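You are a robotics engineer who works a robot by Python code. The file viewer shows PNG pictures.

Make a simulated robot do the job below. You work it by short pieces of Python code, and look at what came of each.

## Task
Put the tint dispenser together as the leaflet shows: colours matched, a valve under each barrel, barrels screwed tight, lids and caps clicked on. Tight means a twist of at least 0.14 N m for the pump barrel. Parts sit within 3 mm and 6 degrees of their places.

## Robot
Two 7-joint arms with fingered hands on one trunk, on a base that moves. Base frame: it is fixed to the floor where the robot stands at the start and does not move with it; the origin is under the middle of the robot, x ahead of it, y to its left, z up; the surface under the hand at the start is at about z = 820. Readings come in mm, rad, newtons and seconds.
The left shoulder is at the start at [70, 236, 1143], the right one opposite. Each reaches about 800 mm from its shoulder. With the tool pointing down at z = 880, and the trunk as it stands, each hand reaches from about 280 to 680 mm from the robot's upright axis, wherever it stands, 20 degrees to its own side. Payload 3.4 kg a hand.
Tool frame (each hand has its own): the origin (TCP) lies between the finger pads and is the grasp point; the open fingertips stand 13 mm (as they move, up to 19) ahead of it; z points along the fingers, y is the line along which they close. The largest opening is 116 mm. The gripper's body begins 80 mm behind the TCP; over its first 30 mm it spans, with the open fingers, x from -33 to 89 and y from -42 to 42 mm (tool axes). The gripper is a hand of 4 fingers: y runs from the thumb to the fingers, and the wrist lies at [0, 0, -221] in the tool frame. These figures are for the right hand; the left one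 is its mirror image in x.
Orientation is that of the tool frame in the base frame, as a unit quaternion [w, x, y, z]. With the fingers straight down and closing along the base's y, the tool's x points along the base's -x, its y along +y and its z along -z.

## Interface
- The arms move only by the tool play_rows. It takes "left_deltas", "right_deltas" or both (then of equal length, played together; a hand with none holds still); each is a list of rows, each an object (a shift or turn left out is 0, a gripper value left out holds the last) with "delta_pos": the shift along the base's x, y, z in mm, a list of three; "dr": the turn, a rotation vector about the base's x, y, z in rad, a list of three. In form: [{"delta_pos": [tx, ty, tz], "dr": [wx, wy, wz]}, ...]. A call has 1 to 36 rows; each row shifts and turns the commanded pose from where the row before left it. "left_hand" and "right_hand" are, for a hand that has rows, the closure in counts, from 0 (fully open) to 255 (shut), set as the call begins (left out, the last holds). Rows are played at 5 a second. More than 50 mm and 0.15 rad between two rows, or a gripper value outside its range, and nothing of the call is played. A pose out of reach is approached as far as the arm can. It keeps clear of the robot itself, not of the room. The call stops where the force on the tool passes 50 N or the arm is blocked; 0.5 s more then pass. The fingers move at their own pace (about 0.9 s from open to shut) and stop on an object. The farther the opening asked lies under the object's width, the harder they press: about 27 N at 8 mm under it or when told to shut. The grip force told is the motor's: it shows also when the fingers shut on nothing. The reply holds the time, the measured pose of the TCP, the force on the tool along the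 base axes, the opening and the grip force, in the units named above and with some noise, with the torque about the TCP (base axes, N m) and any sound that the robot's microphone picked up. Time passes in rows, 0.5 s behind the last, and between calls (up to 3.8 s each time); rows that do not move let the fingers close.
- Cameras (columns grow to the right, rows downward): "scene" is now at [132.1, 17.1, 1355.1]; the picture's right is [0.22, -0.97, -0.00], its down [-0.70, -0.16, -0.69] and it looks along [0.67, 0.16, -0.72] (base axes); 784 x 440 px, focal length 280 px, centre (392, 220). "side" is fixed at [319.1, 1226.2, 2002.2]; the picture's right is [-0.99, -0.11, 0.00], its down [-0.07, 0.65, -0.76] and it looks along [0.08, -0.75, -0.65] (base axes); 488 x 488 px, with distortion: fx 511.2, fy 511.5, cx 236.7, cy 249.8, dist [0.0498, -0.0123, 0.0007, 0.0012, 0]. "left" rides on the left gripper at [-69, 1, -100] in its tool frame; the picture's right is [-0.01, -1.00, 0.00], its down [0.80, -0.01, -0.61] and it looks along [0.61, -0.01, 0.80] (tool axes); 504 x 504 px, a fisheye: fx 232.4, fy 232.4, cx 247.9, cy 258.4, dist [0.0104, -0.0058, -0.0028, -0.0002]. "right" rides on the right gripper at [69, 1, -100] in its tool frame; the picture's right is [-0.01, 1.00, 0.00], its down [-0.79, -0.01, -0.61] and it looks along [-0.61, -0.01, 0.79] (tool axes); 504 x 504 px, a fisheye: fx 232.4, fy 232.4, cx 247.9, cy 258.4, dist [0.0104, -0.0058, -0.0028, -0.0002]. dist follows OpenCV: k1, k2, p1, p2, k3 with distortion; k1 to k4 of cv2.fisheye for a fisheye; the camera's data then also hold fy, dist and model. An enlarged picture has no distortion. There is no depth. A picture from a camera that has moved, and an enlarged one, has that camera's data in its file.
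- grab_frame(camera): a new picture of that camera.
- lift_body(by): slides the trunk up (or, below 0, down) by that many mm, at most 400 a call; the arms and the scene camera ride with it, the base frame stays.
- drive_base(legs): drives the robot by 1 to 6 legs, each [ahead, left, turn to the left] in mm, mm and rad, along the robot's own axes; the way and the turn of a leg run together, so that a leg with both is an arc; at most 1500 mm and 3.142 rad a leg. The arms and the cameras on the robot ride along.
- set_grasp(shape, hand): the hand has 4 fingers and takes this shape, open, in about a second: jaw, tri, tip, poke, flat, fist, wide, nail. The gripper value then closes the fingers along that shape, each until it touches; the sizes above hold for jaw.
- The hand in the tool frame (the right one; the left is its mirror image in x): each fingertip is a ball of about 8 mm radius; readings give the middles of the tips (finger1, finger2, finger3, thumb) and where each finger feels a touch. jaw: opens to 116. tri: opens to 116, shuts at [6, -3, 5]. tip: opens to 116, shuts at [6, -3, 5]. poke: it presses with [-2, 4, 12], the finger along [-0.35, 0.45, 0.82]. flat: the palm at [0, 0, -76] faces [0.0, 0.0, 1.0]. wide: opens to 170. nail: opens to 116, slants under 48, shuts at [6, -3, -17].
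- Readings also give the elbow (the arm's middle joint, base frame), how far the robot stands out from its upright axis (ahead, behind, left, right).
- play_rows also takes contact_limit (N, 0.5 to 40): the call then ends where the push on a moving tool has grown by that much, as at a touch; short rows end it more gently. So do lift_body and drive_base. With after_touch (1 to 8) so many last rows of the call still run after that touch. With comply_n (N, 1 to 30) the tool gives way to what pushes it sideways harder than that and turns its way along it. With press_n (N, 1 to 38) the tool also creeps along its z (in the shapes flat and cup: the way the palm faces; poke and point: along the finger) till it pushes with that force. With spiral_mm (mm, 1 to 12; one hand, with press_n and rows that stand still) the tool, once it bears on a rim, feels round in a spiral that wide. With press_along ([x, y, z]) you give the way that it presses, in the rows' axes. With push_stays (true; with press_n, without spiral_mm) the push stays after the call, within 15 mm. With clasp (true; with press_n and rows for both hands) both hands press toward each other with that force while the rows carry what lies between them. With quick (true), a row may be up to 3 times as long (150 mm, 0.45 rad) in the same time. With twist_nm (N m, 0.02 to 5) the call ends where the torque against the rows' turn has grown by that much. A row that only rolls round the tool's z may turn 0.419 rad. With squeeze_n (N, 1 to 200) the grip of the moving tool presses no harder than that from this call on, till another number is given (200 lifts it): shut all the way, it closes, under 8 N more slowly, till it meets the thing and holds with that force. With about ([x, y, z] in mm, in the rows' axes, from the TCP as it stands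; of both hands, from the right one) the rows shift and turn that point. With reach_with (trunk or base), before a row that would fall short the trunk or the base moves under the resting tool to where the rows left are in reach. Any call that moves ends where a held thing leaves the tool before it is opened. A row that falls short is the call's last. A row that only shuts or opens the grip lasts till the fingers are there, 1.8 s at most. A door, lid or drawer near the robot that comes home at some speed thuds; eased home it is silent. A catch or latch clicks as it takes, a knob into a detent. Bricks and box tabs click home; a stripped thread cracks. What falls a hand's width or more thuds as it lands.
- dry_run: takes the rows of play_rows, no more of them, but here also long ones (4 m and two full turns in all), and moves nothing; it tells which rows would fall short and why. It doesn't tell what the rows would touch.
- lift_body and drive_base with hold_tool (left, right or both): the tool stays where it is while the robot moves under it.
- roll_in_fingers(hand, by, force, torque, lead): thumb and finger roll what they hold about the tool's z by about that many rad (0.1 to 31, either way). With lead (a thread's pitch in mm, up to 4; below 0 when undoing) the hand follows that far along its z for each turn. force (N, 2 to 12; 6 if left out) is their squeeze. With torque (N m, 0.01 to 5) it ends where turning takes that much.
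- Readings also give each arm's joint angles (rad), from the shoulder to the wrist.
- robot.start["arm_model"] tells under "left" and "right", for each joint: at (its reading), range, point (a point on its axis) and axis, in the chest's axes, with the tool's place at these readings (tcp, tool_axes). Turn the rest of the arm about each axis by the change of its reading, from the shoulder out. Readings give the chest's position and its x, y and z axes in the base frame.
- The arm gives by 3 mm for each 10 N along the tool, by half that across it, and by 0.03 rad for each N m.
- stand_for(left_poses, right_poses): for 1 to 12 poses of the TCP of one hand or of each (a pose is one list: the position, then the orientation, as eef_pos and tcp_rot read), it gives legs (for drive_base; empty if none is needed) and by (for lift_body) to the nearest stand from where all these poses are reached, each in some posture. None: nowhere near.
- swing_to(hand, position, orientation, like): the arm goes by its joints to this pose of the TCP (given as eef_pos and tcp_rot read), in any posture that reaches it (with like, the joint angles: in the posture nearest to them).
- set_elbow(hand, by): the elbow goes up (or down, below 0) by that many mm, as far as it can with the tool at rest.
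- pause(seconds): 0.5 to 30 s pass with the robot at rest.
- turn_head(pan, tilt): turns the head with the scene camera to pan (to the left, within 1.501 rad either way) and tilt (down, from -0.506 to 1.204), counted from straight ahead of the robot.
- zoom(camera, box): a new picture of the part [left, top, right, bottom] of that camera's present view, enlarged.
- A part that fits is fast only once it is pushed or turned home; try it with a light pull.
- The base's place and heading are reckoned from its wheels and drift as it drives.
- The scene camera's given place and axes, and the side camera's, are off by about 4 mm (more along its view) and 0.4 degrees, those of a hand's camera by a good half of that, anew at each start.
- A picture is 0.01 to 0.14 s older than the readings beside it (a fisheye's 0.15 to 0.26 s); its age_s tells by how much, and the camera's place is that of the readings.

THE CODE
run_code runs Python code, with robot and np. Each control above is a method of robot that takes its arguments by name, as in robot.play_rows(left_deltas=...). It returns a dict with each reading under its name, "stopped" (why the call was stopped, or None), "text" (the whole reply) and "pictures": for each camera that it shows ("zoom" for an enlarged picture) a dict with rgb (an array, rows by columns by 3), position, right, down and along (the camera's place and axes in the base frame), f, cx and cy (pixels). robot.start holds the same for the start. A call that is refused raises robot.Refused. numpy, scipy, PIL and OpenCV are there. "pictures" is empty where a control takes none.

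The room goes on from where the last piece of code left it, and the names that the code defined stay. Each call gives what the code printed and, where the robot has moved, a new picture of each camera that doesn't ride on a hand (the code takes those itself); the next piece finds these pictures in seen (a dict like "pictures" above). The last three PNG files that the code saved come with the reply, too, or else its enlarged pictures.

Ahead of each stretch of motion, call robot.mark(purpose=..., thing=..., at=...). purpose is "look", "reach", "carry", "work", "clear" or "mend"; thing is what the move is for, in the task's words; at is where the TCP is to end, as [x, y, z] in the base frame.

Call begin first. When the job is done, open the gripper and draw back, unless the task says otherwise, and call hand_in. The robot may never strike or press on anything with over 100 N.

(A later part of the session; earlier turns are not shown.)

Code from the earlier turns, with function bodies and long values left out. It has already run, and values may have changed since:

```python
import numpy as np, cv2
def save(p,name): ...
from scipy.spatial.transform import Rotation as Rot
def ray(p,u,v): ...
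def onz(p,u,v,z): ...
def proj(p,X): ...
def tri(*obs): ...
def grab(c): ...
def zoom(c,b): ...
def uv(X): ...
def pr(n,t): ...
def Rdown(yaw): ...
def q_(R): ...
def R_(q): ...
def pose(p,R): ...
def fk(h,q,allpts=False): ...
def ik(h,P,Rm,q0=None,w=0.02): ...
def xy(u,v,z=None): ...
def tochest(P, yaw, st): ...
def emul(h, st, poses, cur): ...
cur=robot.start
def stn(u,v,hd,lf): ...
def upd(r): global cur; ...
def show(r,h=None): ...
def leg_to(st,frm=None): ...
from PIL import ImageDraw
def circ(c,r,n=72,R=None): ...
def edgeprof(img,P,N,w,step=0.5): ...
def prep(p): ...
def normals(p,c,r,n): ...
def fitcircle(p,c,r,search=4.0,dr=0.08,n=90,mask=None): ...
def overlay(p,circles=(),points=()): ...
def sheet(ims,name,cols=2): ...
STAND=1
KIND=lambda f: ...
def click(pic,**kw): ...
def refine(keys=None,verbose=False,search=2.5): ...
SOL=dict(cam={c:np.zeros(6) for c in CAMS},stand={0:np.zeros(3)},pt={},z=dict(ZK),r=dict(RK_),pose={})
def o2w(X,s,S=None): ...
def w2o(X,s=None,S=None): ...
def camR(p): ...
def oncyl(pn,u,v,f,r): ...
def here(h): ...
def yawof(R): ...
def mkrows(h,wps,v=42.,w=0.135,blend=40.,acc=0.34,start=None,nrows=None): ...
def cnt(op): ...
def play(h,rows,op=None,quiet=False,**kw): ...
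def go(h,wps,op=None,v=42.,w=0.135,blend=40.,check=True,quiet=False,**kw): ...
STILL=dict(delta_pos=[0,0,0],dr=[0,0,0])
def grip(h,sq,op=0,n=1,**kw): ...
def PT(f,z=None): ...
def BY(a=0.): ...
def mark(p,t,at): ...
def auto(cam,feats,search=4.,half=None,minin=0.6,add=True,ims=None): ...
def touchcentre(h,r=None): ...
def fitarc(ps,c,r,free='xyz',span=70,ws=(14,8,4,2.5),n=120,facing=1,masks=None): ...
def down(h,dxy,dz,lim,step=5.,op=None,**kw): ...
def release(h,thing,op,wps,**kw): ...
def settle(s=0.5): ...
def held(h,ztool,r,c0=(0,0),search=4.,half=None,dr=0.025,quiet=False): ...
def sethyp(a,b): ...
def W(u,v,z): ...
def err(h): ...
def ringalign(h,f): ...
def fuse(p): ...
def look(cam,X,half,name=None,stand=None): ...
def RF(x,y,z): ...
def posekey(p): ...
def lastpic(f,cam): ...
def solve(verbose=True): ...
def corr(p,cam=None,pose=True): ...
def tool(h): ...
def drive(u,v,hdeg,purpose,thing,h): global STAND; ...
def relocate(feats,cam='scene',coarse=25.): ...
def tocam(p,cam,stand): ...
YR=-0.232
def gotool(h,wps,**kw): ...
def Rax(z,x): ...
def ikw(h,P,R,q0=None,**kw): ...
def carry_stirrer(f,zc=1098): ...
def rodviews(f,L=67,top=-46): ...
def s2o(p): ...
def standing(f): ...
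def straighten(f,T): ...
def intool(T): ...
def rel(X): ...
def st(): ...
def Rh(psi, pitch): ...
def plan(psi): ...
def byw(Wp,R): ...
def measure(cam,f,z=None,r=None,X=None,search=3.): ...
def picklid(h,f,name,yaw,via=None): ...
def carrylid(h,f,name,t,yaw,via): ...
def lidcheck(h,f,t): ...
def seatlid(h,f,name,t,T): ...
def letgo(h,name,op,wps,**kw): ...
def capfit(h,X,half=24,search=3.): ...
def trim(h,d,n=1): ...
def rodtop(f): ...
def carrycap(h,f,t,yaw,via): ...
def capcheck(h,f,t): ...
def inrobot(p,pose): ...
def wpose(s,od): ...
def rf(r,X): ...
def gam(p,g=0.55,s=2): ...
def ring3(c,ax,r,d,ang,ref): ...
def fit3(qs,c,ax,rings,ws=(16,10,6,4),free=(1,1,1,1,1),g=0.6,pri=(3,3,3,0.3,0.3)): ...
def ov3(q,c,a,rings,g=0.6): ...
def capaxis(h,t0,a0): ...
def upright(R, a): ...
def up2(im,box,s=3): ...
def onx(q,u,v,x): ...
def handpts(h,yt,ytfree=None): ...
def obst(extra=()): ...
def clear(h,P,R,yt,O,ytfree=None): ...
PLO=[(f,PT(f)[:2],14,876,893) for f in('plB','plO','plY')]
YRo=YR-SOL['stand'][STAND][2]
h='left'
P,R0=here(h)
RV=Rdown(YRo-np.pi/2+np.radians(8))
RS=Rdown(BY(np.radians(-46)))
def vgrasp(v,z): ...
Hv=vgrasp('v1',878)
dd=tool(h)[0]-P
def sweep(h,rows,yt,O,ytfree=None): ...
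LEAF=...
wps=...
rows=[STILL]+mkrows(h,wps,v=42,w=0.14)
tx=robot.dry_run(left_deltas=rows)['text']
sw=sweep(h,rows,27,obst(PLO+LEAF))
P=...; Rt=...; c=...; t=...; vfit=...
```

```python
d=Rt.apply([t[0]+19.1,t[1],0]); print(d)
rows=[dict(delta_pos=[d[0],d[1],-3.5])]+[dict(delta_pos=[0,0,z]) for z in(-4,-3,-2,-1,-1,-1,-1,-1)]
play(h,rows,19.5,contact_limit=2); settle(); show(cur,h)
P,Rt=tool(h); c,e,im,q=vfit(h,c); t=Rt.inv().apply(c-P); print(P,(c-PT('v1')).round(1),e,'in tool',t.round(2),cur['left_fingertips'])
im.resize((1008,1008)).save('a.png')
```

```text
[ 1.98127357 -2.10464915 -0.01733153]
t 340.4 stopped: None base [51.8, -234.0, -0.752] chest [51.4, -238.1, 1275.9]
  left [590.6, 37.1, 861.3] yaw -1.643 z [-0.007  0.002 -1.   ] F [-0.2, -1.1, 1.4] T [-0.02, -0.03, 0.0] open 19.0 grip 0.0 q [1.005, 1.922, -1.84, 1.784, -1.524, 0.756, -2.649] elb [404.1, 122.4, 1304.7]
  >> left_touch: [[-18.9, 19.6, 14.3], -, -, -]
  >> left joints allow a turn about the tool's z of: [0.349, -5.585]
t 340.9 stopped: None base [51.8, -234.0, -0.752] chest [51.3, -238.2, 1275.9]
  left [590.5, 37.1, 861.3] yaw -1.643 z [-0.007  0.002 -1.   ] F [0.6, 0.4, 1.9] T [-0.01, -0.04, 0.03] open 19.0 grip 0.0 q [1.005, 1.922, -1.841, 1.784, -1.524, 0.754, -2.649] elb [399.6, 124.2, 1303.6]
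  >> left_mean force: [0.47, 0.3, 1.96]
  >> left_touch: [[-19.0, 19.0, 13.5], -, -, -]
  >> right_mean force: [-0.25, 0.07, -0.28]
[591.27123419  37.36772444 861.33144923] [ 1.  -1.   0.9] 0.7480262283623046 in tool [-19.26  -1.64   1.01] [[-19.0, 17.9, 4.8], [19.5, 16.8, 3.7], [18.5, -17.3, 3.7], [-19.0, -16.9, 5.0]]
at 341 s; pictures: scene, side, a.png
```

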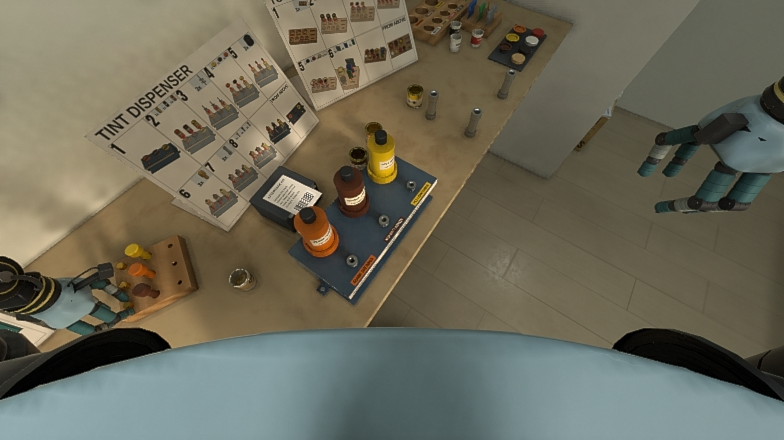

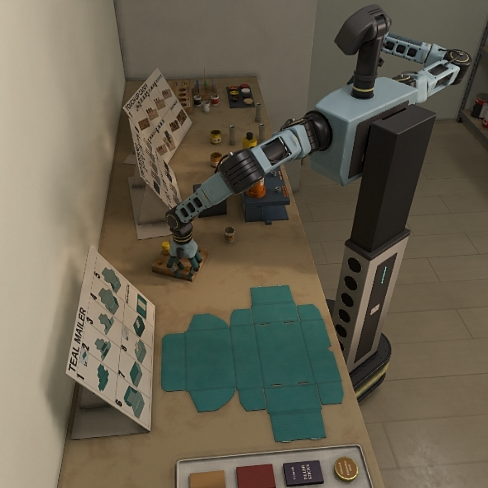

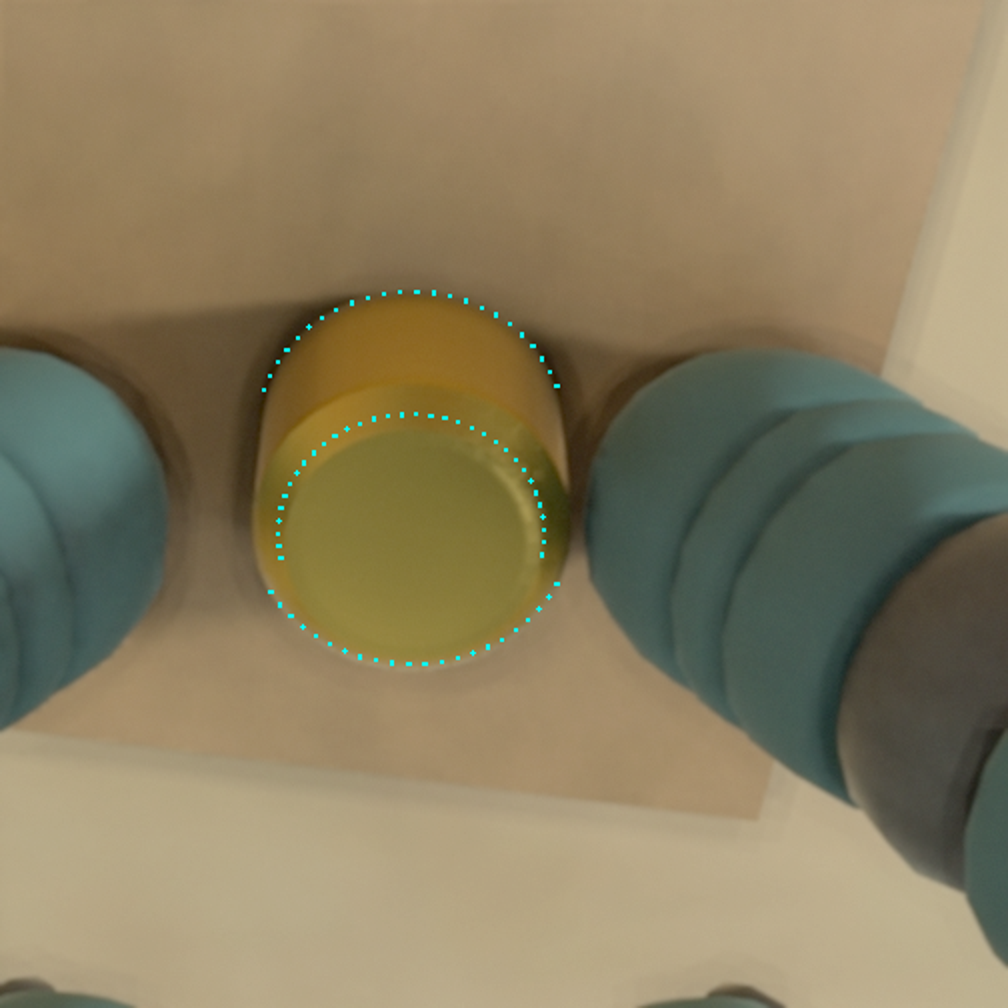

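```python
d=Rt.apply([t[0]+19.1,t[1]*0.9,0]); trim(h,[d[0],d[1],0]); 
P,Rt=tool(h); c,e,im,q=vfit(h,c); t=Rt.inv().apply(c-P); print(P,(c-PT('v1')).round(1),e,'in tool',t.round(2),cur['left_fingertips'],cur.get('left_touch'),cur['left_wrist_force'])
im.resize((1008,1008)).save('a.png')
if abs(t[1])<0.9 and abs(t[0]+19.1)<0.9:
    grip(h,5); settle(); show(cur,h); print(cur['left_fingertips'])
    P,Rt=tool(h); c,e,im,q=vfit(h,c); t=Rt.inv().apply(c-P); print(P,(c-PT('v1')).round(1),e,'in tool',t.round(2))
    im.resize((1008,1008)).save('b.png')
```

```text
[591.14174244  37.30350105 861.2720333 ] [ 1.  -1.1  0.9] 0.874084643900952 in tool [-19.26  -1.58   0.94] [[-19.0, 17.9, 4.8], [19.5, 16.8, 3.7], [18.5, -17.3, 3.7], [-19.0, -16.9, 5.0]] [[-19.0, 18.6, 14.4], None, None, [-14.4, -18.4, 13.8]] [0.3, 0.3, 3.5]
at 341 s; pictures: scene, side, a.png
```

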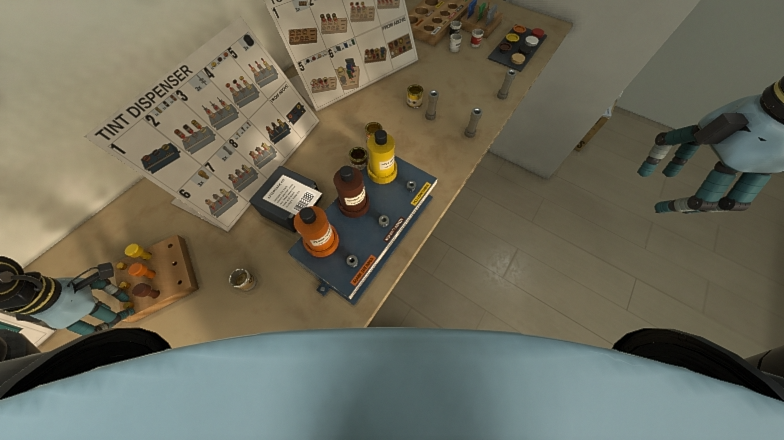

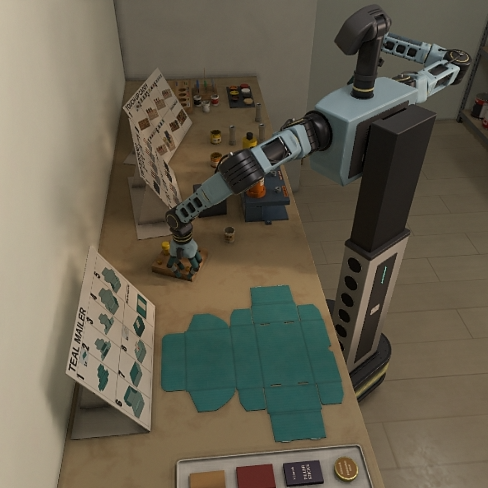

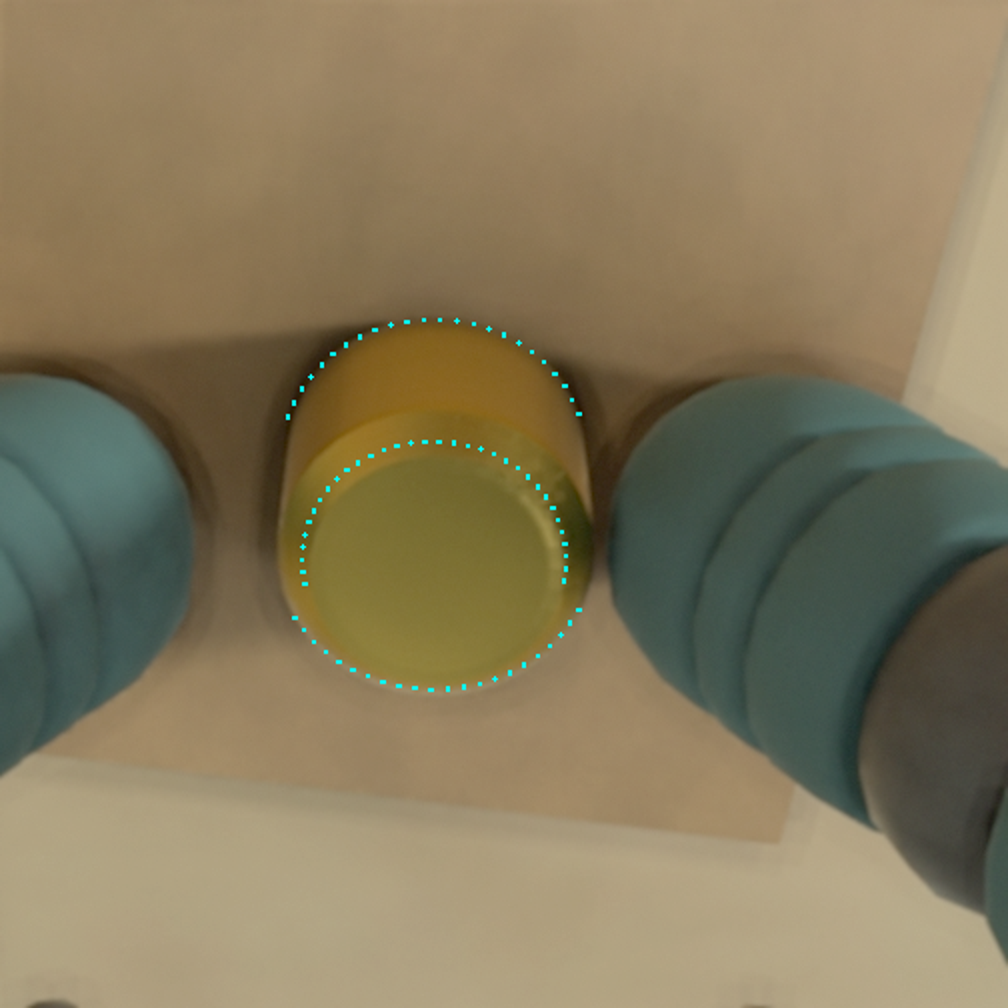

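```python
grip(h,5); settle(); show(cur,h); print(cur['left_fingertips'])
P,Rt=tool(h); c,e,im,q=vfit(h,c); t=Rt.inv().apply(c-P); print(P,(c-PT('v1')).round(1),e,'in tool',t.round(2))
im.resize((1008,1008)).save('b.png')
qs=corr(look('scene',c,25)); qd=s2o(corr(look('side',o2w(c,STAND),40))); sheet([qs,qd],'a.png')
```

```text
t 342.0 stopped: None base [51.8, -234.0, -0.752] chest [51.1, -238.3, 1275.9]
  left [588.9, 36.3, 862.3] yaw -1.643 z [-0.006  0.003 -1.   ] F [0.9, 0.1, 2.3] T [-0.06, -0.04, 0.01] open 7.8 grip 0.0 q [1.004, 1.925, -1.841, 1.789, -1.525, 0.752, -2.648] elb [400.1, 126.3, 1304.9]
  >> left_mean force: [0.33, 0.18, 2.89]
  >> left_touch: [[-19.1, 12.7, 10.5], -, -, [-16.5, -12.4, 10.6]]
  >> right_mean force: [-0.02, -0.15, -0.06]
  >> left joints allow a turn about the tool's z of: [0.349, -5.585]
t 342.5 stopped: None base [51.8, -234.0, -0.752] chest [51.3, -238.2, 1275.9]
  left [589.6, 37.0, 862.2] yaw -1.644 z [-0.007  0.002 -1.   ] F [-0.8, 0.6, 2.2] T [-0.06, -0.02, 0.02] open 7.7 grip 5.0 q [1.004, 1.922, -1.841, 1.787, -1.525, 0.752, -2.648] elb [399.1, 125.5, 1305.0]
  >> left_mean force: [0.12, -0.16, 1.77]
  >> left_touch: [[-18.9, 11.4, 8.0], -, -, [-18.1, -6.8, 4.9]]
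  >> right_mean force: [0.2, -0.05, 0.09]
[[-19.8, 13.7, 3.6], [19.5, 5.7, 3.8], [19.4, -6.3, 4.5], [-19.0, -12.6, 4.1]]
[589.80750943  37.71336723 861.32221105] [ 1.9 -0.2  0.9] 0.7746777056170989 in tool [-18.62   0.67   1.01]
at 343 s; pictures: scene, side, b.png, a.png
```

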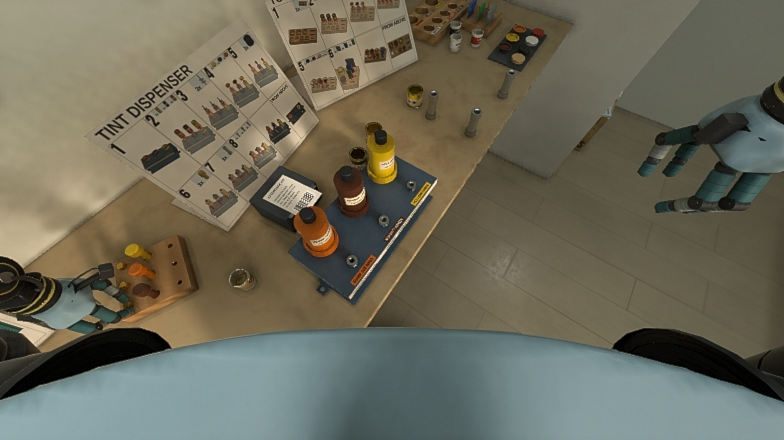

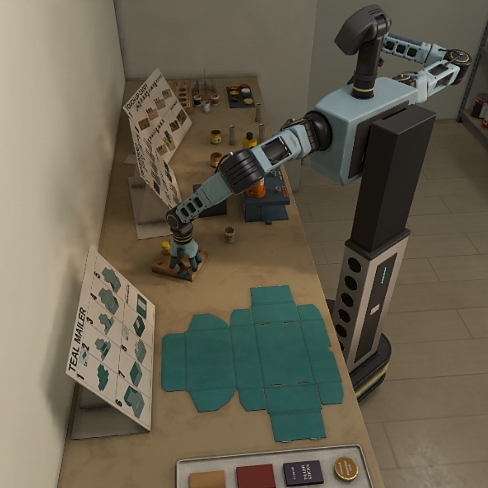

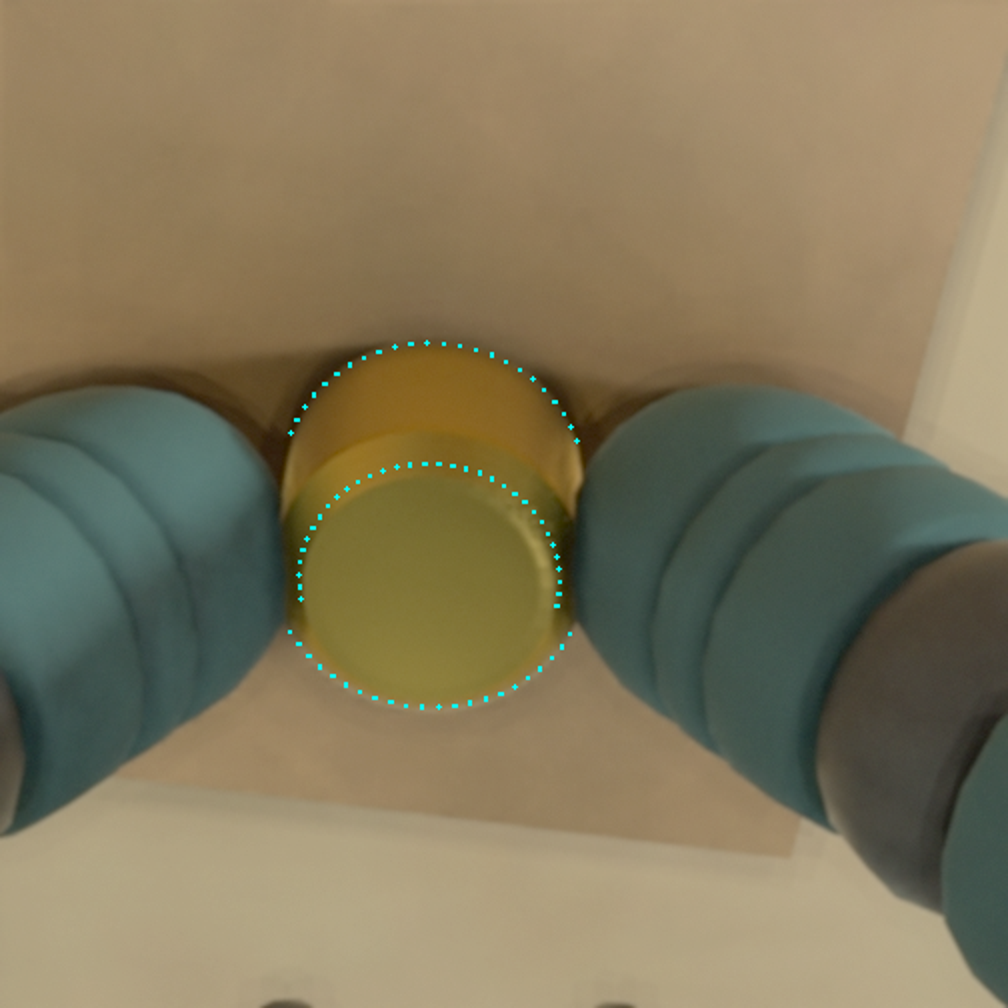

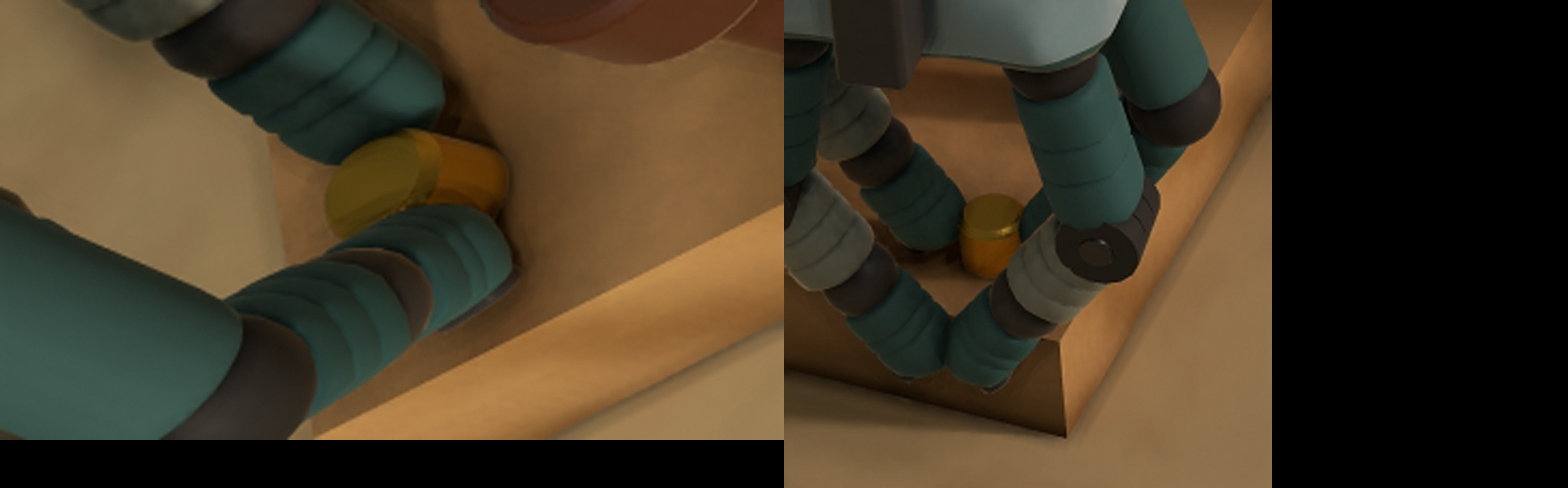

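```python
mark('carry','valve',here(h)[0]+[0,0,56])
play(h,[dict(delta_pos=[0,0,z]) for z in(4,8,8,8,10,10,8)]); print(cur['left_fingertips'])
P,Rt=tool(h); X=P+Rt.apply(t+[0,0,12]); q=corr(look(h,X,26)); qs=corr(look('scene',X,28)); qd=s2o(corr(look('side',o2w(X,STAND),40)))
sheet([q,qs,qd],'a.png')
```

```text
t 344.4 stopped: None base [51.8, -234.0, -0.752] chest [52.6, -236.3, 1272.7]
  left [589.3, 37.1, 918.0] yaw -1.644 z [-0.007  0.004 -1.   ] F [-0.2, -0.2, -0.2] T [0.01, 0.01, -0.02] open 7.6 grip 4.9 q [1.023, 2.072, -1.703, 1.902, -1.504, 0.913, -2.674] elb [369.8, 135.3, 1324.4]
  >> left_touch: [[-19.3, 8.8, 4.0], -, -, [-18.6, -6.4, 4.0]]
  >> left joints allow a turn about the tool's z of: [0.349, -5.585]
[[-19.8, 13.7, 3.6], [19.5, 5.7, 3.8], [18.5, -6.0, 3.8], [-19.0, -12.6, 4.1]]
at 344 s; pictures: scene, side, a.png
```

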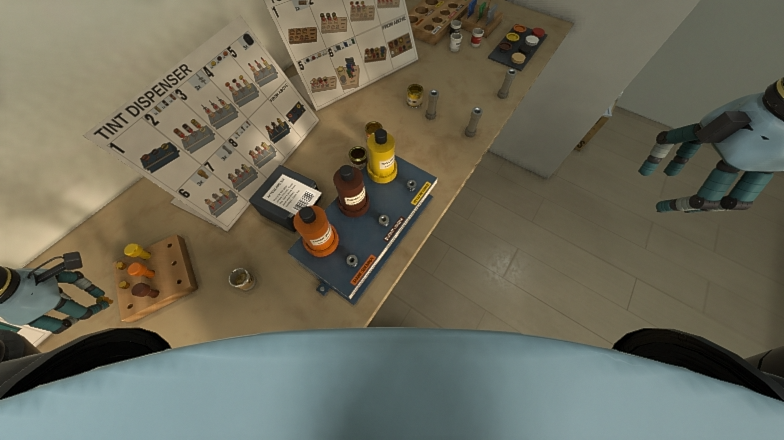

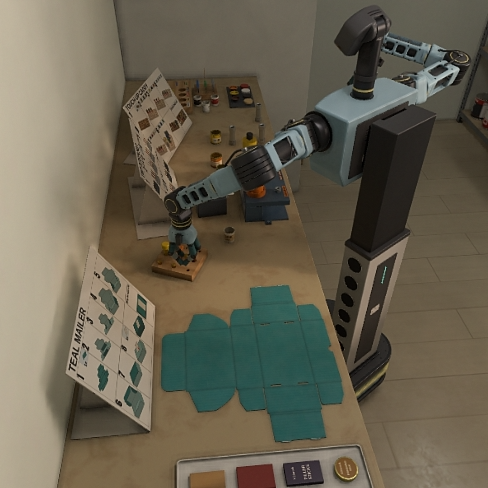

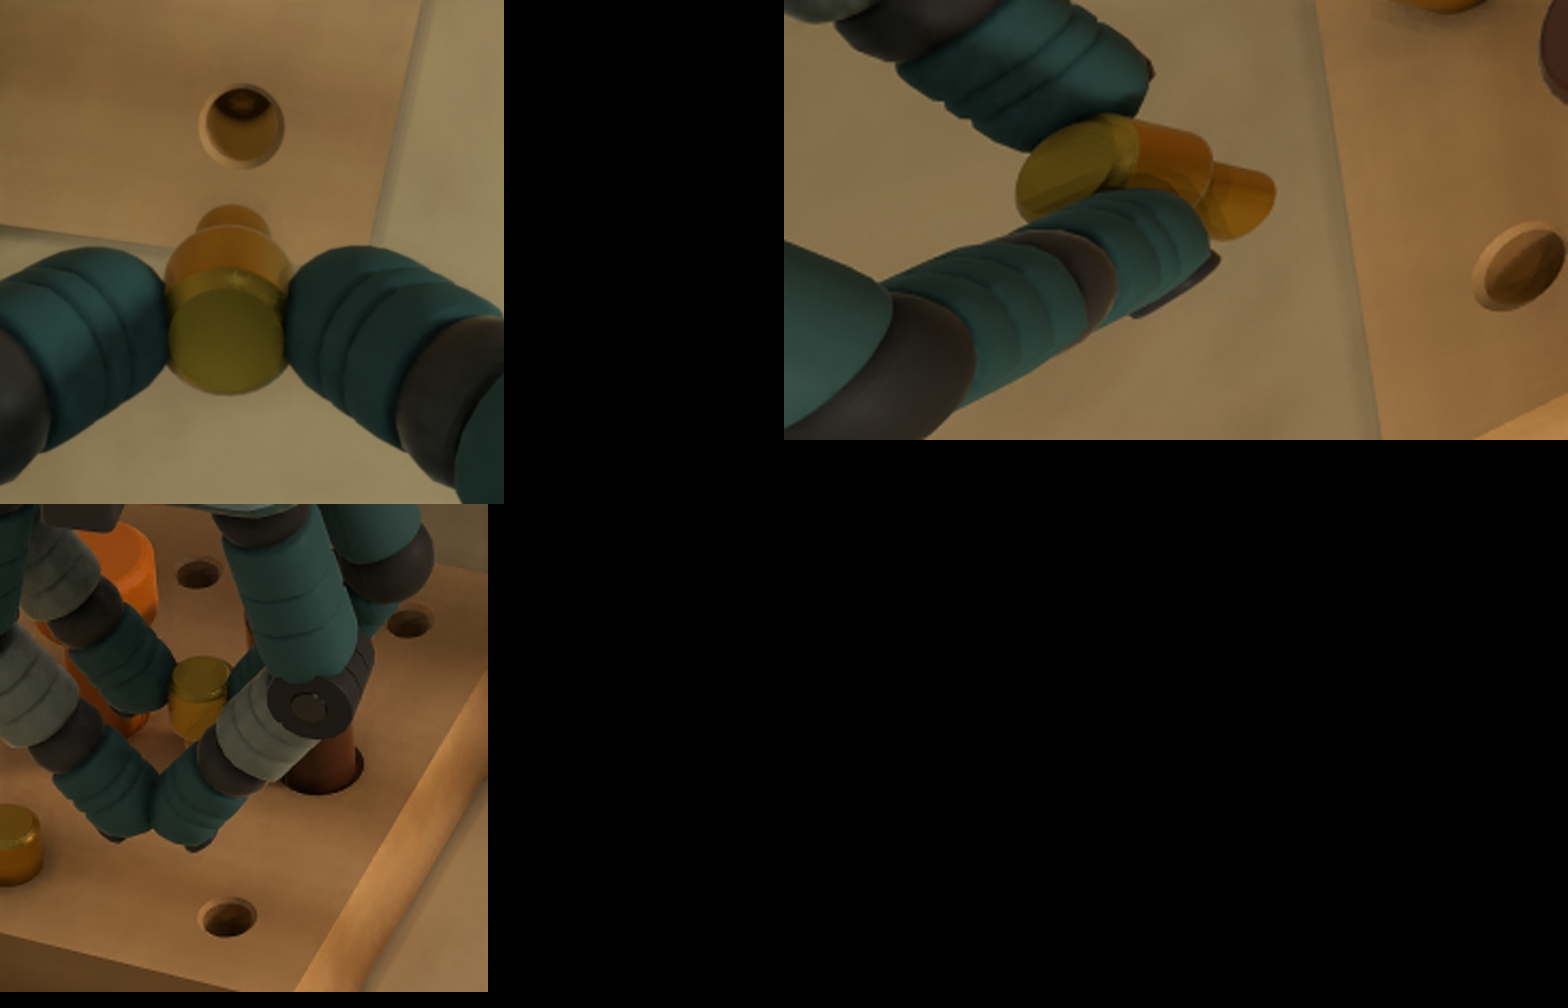

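```python
X0=P+Rt.apply([-18.8,0.8,1.0]); dn=np.array([0,0,-1.])
for H,L,rs in[(12,24,4.8),(12,22,4.8),(12,26,4.8),(11,22,4.8),(13,25,4.8),(12,24,5.0),(12,24,4.5)]:
    rings=[(7.5,2,120,240,0),(7.5,H,-60,60,0),(rs,L,-50,50,0),(7.5,2,100,250,1),(7.5,H,-10,80,1),(rs,L,-80,80,1)]
    cj,aj,e,ims=fit3([q,qs],X0,Rt.apply([0,0,1.]),rings,ws=(12,8,5,3))
    print(H,L,rs,Rt.inv().apply(cj-P).round(2),Rt.inv().apply(aj).round(3),round(e,2))
rings=[(7.5,2,120,240,0),(7.5,12,-60,60,0),(4.8,24,-50,50,0),(7.5,2,100,250,1),(7.5,12,-10,80,1),(4.8,24,-80,80,1)]
cj,aj,e,ims=fit3([q,qs],X0,Rt.apply([0,0,1.]),rings,ws=(12,8,5,3))
sheet([up2(ims[0],(130,170,330,420),4),up2(ims[1],(200,80,520,280),3)],'a.png')
```

```text
12 24 4.8 [-18.35   1.05   0.33] [ 0.019 -0.028  0.999] 0.96
12 22 4.8 [-16.81   1.23   2.32] [-0.06  -0.04   0.997] 0.81
12 26 4.8 [-19.22   0.43  -0.56] [0.067 0.025 0.997] 0.93
11 22 4.8 [-17.06   1.25   2.08] [-0.053 -0.05   0.997] 0.65
13 25 4.8 [-18.71   0.51  -0.4 ] [0.039 0.004 0.999] 1.05
12 24 5.0 [-18.49   0.94   0.22] [ 0.028 -0.014  1.   ] 0.83
12 24 4.5 [-18.22   1.27   0.49] [ 0.01  -0.052  0.999] 0.65
at 344 s; pictures: a.png
```

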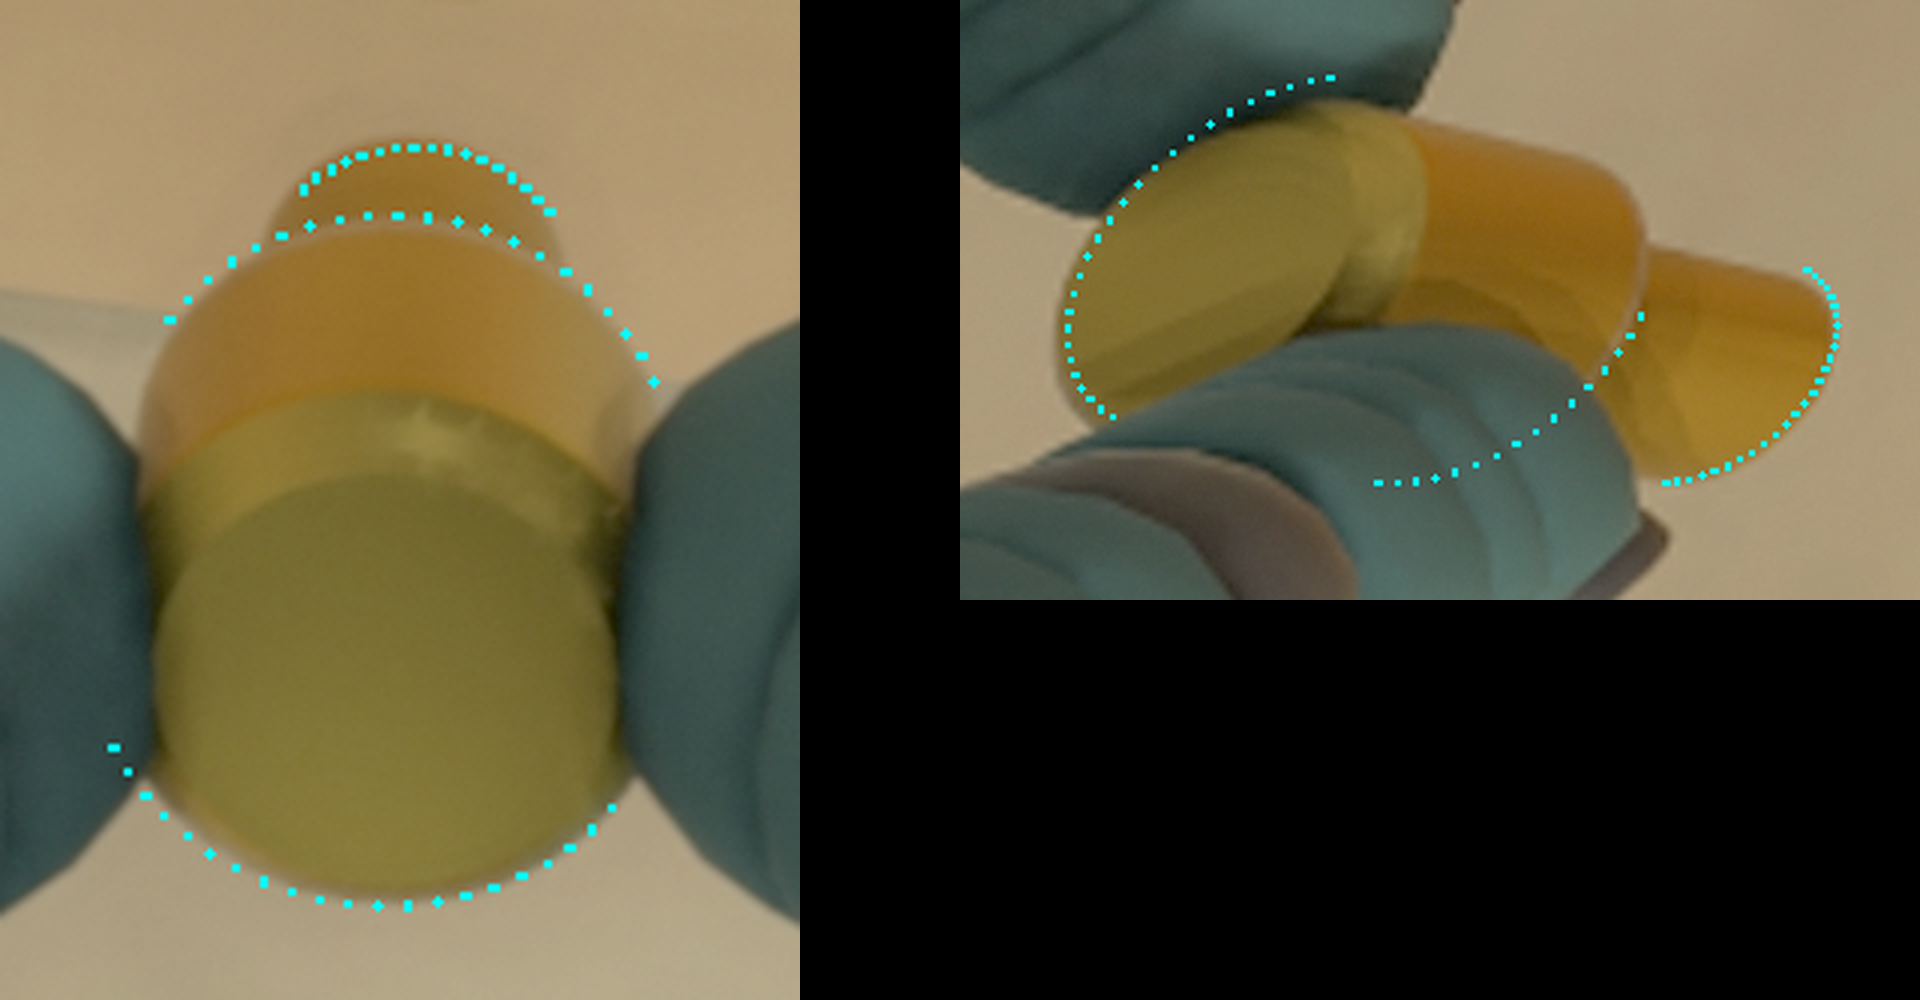

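```python
TV=np.array([-18.5,0.9,0.5]); AV=np.array([0.0,-0.03,1.]); AV/=np.linalg.norm(AV)
def vcarry(sp,TV,AV,dry=False):
    P,R0=here(h); dd=tool(h)[0]-P; R=upright(RS,AV)
    g=PT(sp,926.3+5+24)-R.apply(TV)-dd
    vv=uv(o2w(PT(sp),STAND))[1]
    wps=[]
    if P[2]<935: wps.append((np.r_[P[:2],945],R0,25))
    wps+=[(W(530,-290,1050),Rdown(-1.25),70),(W(385,min(-420,vv+70),1098),Rdown(-0.8),60),(np.r_[g[:2],1085],R,32),(g,R)]
    rows=mkrows(h,wps,v=36); tx=robot.dry_run(left_deltas=rows)['text']; sw=sweep(h,rows,14,obst(PLO+LEAF),6)
    # the valve itself
    Pp,Rr=here(h); vm=1e9
    for r in rows:
        Pp=Pp+r['delta_pos']; Rr=Rot.from_rotvec(r['dr'])*Rr; X=Pp+dd+Rr.apply(TV+AV*22)
        for nm,c,rr,z0,z1 in obst(PLO+LEAF): vm=min(vm,np.hypot(max(np.hypot(*(X[:2]-c))-rr,0),max(z0-X[2],X[2]-z1,0))-6)
    print(len(rows),tx[:150].split('\n')[0],min(sw),round(vm,1))
    if dry or not tx.startswith('every row') or min(sw)[0]<10 or vm<12: return False
    mark('carry','valve',g-[0,0,17]); play(h,rows,quiet=True); settle(); show(cur,h); return True
def vcheck(sp,TV,AV):
    P,Rt=tool(h); S=PT(sp); X0=P+Rt.apply(TV); q=corr(look(h,S+[0,0,14],30)); qs=corr(look('scene',S+[0,0,14],28)); qd=s2o(corr(look('side',o2w(S+[0,0,14],STAND),40)))
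    cs,_,e1,i1=fit3([q],S,dn,[(10.5,0,-100,100)],ws=(14,8,5,3),free=(1,1,0,0,0))
    rings=[(7.5,2,140,220),(7.5,12,-60,60),(4.7,24,-50,50)]
    cj,aj,e,i2=fit3([q],X0,Rt.apply(AV),rings,ws=(10,6,4,3),pri=(3,3,0.02,0.3,0.3))
    off=cs-S; tip=cj+24*aj-off; print('spigot seen - model',off.round(1),round(e1,2),'valve',Rt.inv().apply(cj-P).round(2),Rt.inv().apply(aj).round(3),round(e,2),'tip - spigot',(tip-S).round(2),'axis',aj.round(3))
    RG=[(7.5,2),(7.5,12),(4.7,24)]
    a=ov3(q,cj,aj,RG); dd_=ImageDraw.Draw(a)
    for r in(10.5,5.5):
        for u,v in proj(q,circ(cs,r,36)): dd_.ellipse([u-.7,v-.7,u+.7,v+.7],fill=(255,0,255))
    out=[a]
    for qq in(qs,qd):
        b=ov3(qq,cj-off,aj,RG); dd_=ImageDraw.Draw(b)
        for u,v in proj(qq,circ(S,10.5,36)): dd_.ellipse([u-.7,v-.7,u+.7,v+.7],fill=(255,0,255))
        out.append(b)
    out[0].resize((1008,1008)).save('a.png'); sheet([up2(out[1],(180,0,620,440),2),up2(out[2],(100,60,400,400),2)],'b.png')
    return tip-S,q,qs,qd
if vcarry('spO',TV,AV): d,q,qs,qd=vcheck('spO',TV,AV)
```

```text
23 every row is in reach (19.9, 'canO') 25.1
t 350.7 stopped: None base [51.8, -234.0, -0.752] chest [52.4, -239.8, 1274.1]
  left [302.4, -369.7, 956.6] yaw -0.588 z [ 0.019  0.028 -0.999] F [0.1, -0.1, -0.1] T [-0.01, 0.0, -0.02] open 7.6 grip 5.4 q [1.292, 0.616, -1.71, 2.33, -1.934, 1.545, 0.335] elb [521.0, -170.1, 1203.3]
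  >> left_mean force: [-0.41, -0.08, -0.38]
  >> left_touch: [[-19.3, 7.7, 4.0], -, -, [-18.4, -6.2, 5.0]]
  >> right_mean force: [0.19, -0.17, -0.38]
spigot seen - model [0.6 0.5 0. ] 0.29 valve [-17.91   0.79   0.5 ] [-0.043 -0.002  0.999] 0.43 tip - spigot [-0.6  -0.28  4.55] axis [ 0.055  0.003 -0.999]
at 351 s; pictures: scene, side, a.png, b.png
```

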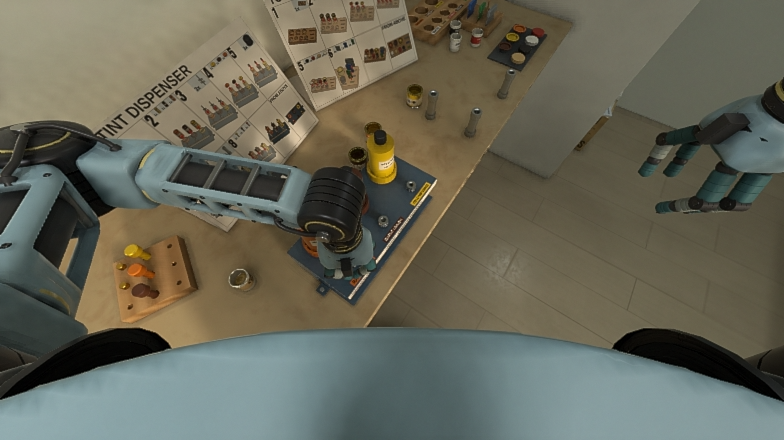

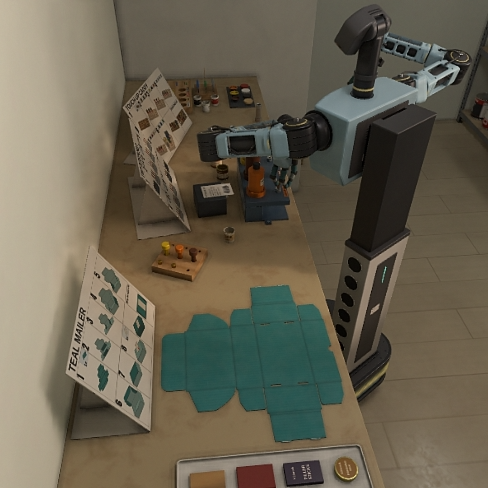

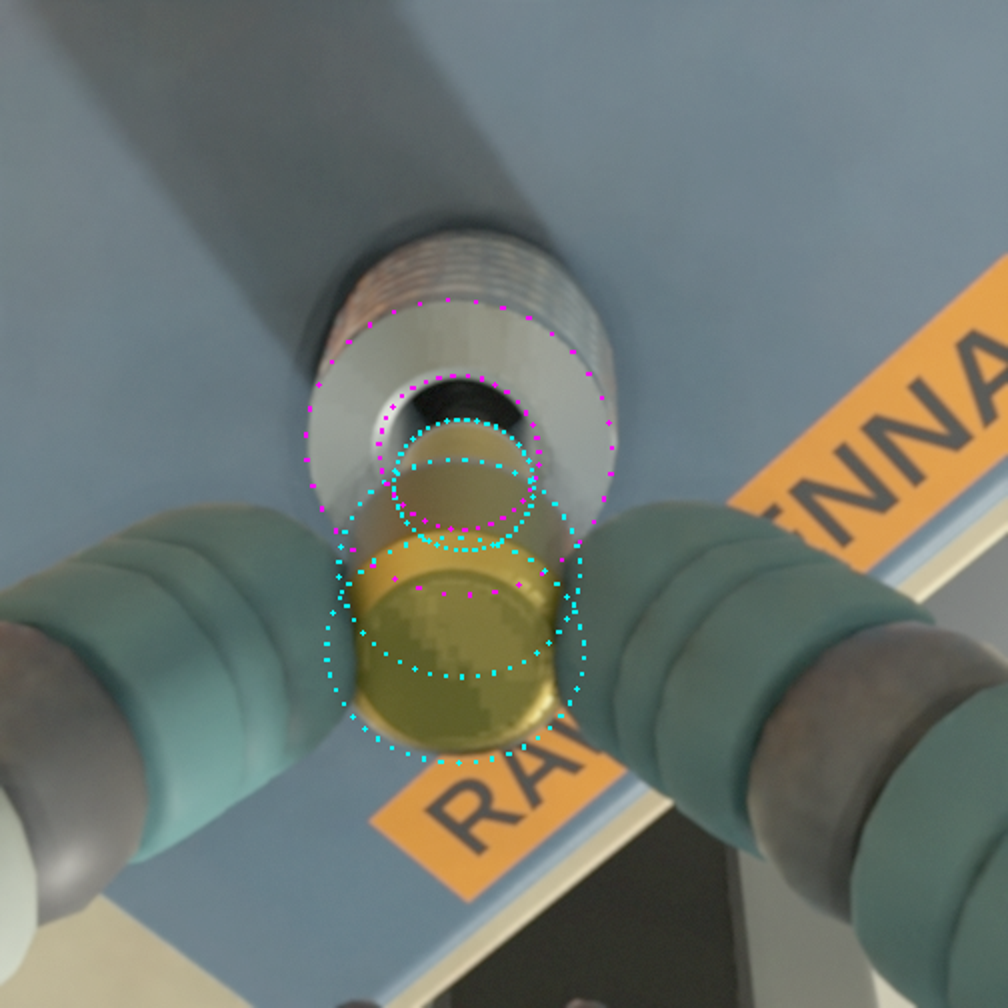

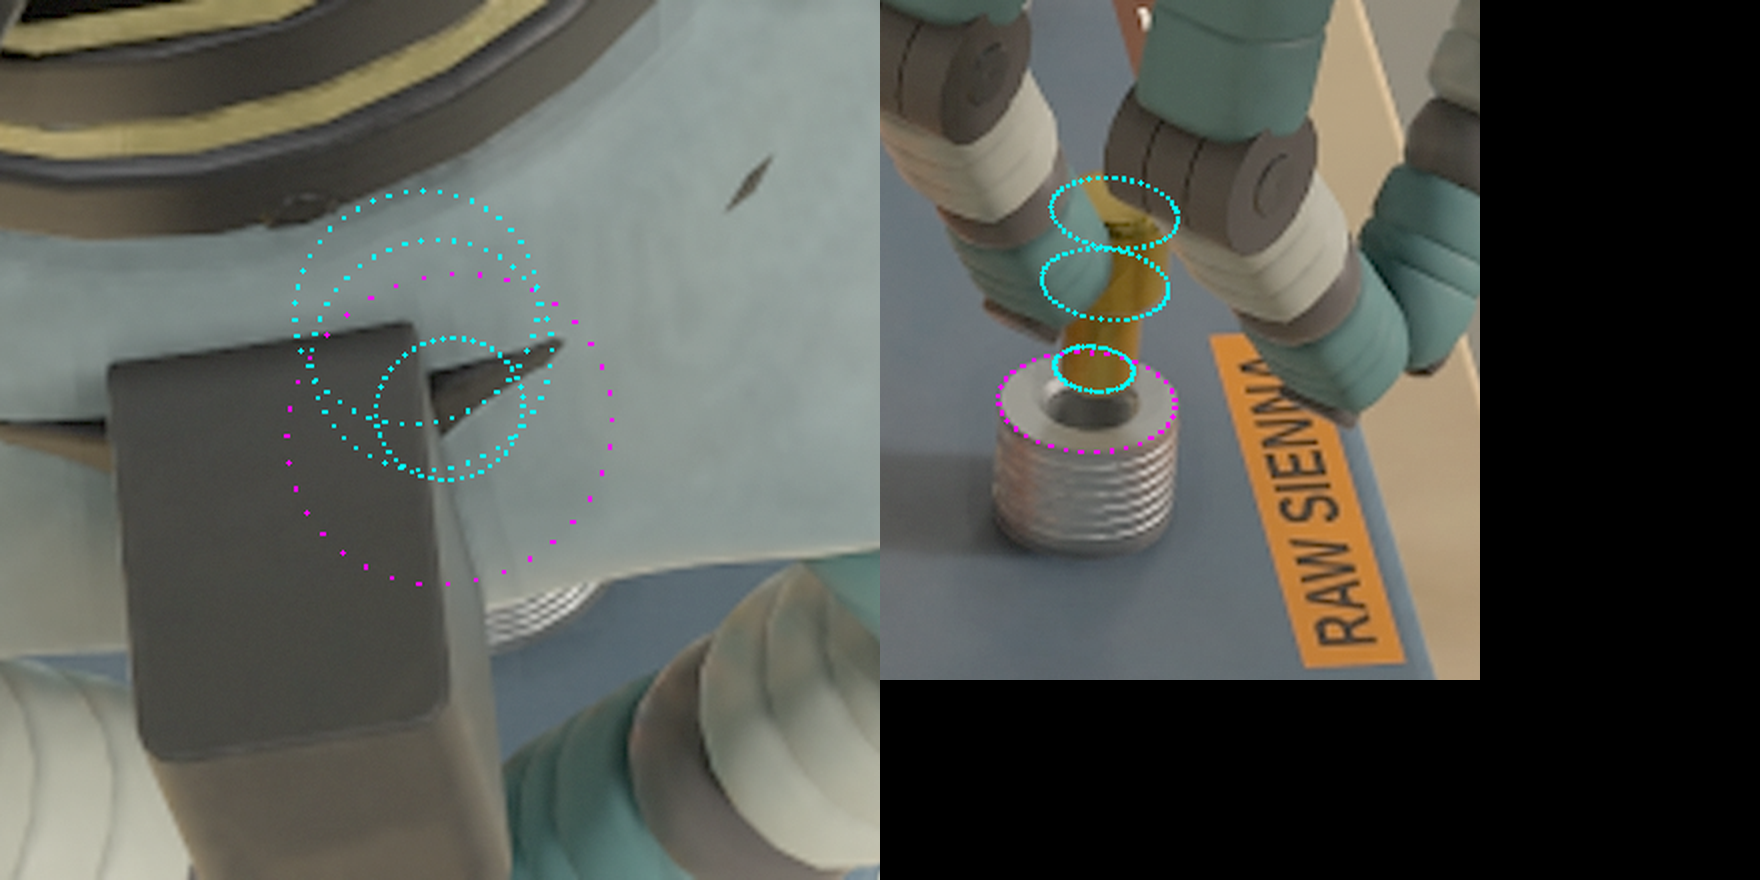

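```python
z0=here(h)[0][2]; mark('carry','valve',here(h)[0]+[0.9,0.2,-16.5])
rows=[dict(delta_pos=[0.9,0.2,-2])]+[dict(delta_pos=[0,0,z]) for z in(-3,-3,-3,-3,-2,-1.5,-1.5,-1)]
play(h,rows,contact_limit=1.8); print('travel',z0-here(h)[0][2],cur['left_fingertips'])
S=PT('spO'); q=corr(look(h,S+[0,0,8],26)); qd=s2o(corr(look('side',o2w(S+[0,0,10],STAND),30)))
sheet([ov3(q,S+[0,0,12],dn,[(7.5,2),(7.5,12),(10.5,12)]),ov3(qd,S+[0,0,12],dn,[(7.5,2),(7.5,12),(10.5,12)])],'a.png')
```

```text
t 353.1 stopped: stopped in row 9 (left hand): the force on the tool changed by as much as was asked; the commanded pose now lies on the row's line, as far along as the tool got base [51.8, -234.0, -0.752] chest [52.3, -239.8, 1274.1]
  left [304.4, -370.7, 938.3] yaw -0.588 z [ 0.019  0.028 -0.999] F [0.0, -0.6, 1.4] T [0.01, -0.01, 0.0] open 7.6 grip 4.5 q [1.264, 0.618, -1.745, 2.307, -1.986, 1.517, 0.323] elb [521.4, -168.5, 1199.1]
  >> left_touch: [[-19.0, 8.6, 3.5], -, -, [-18.7, -5.4, 5.4]]
  >> left joints allow a turn about the tool's z of: [3.491, -2.967]
  >> stopped in row 9 (left hand): the force on the tool changed by as much as was asked; the commanded pose now lies on the row's line, as far along as the tool got
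travel 18.300000000000068 [[-19.8, 13.7, 3.6], [19.5, 5.7, 3.8], [18.5, -6.0, 3.8], [-19.0, -12.6, 4.1]]
at 353 s; pictures: scene, side, a.png
```

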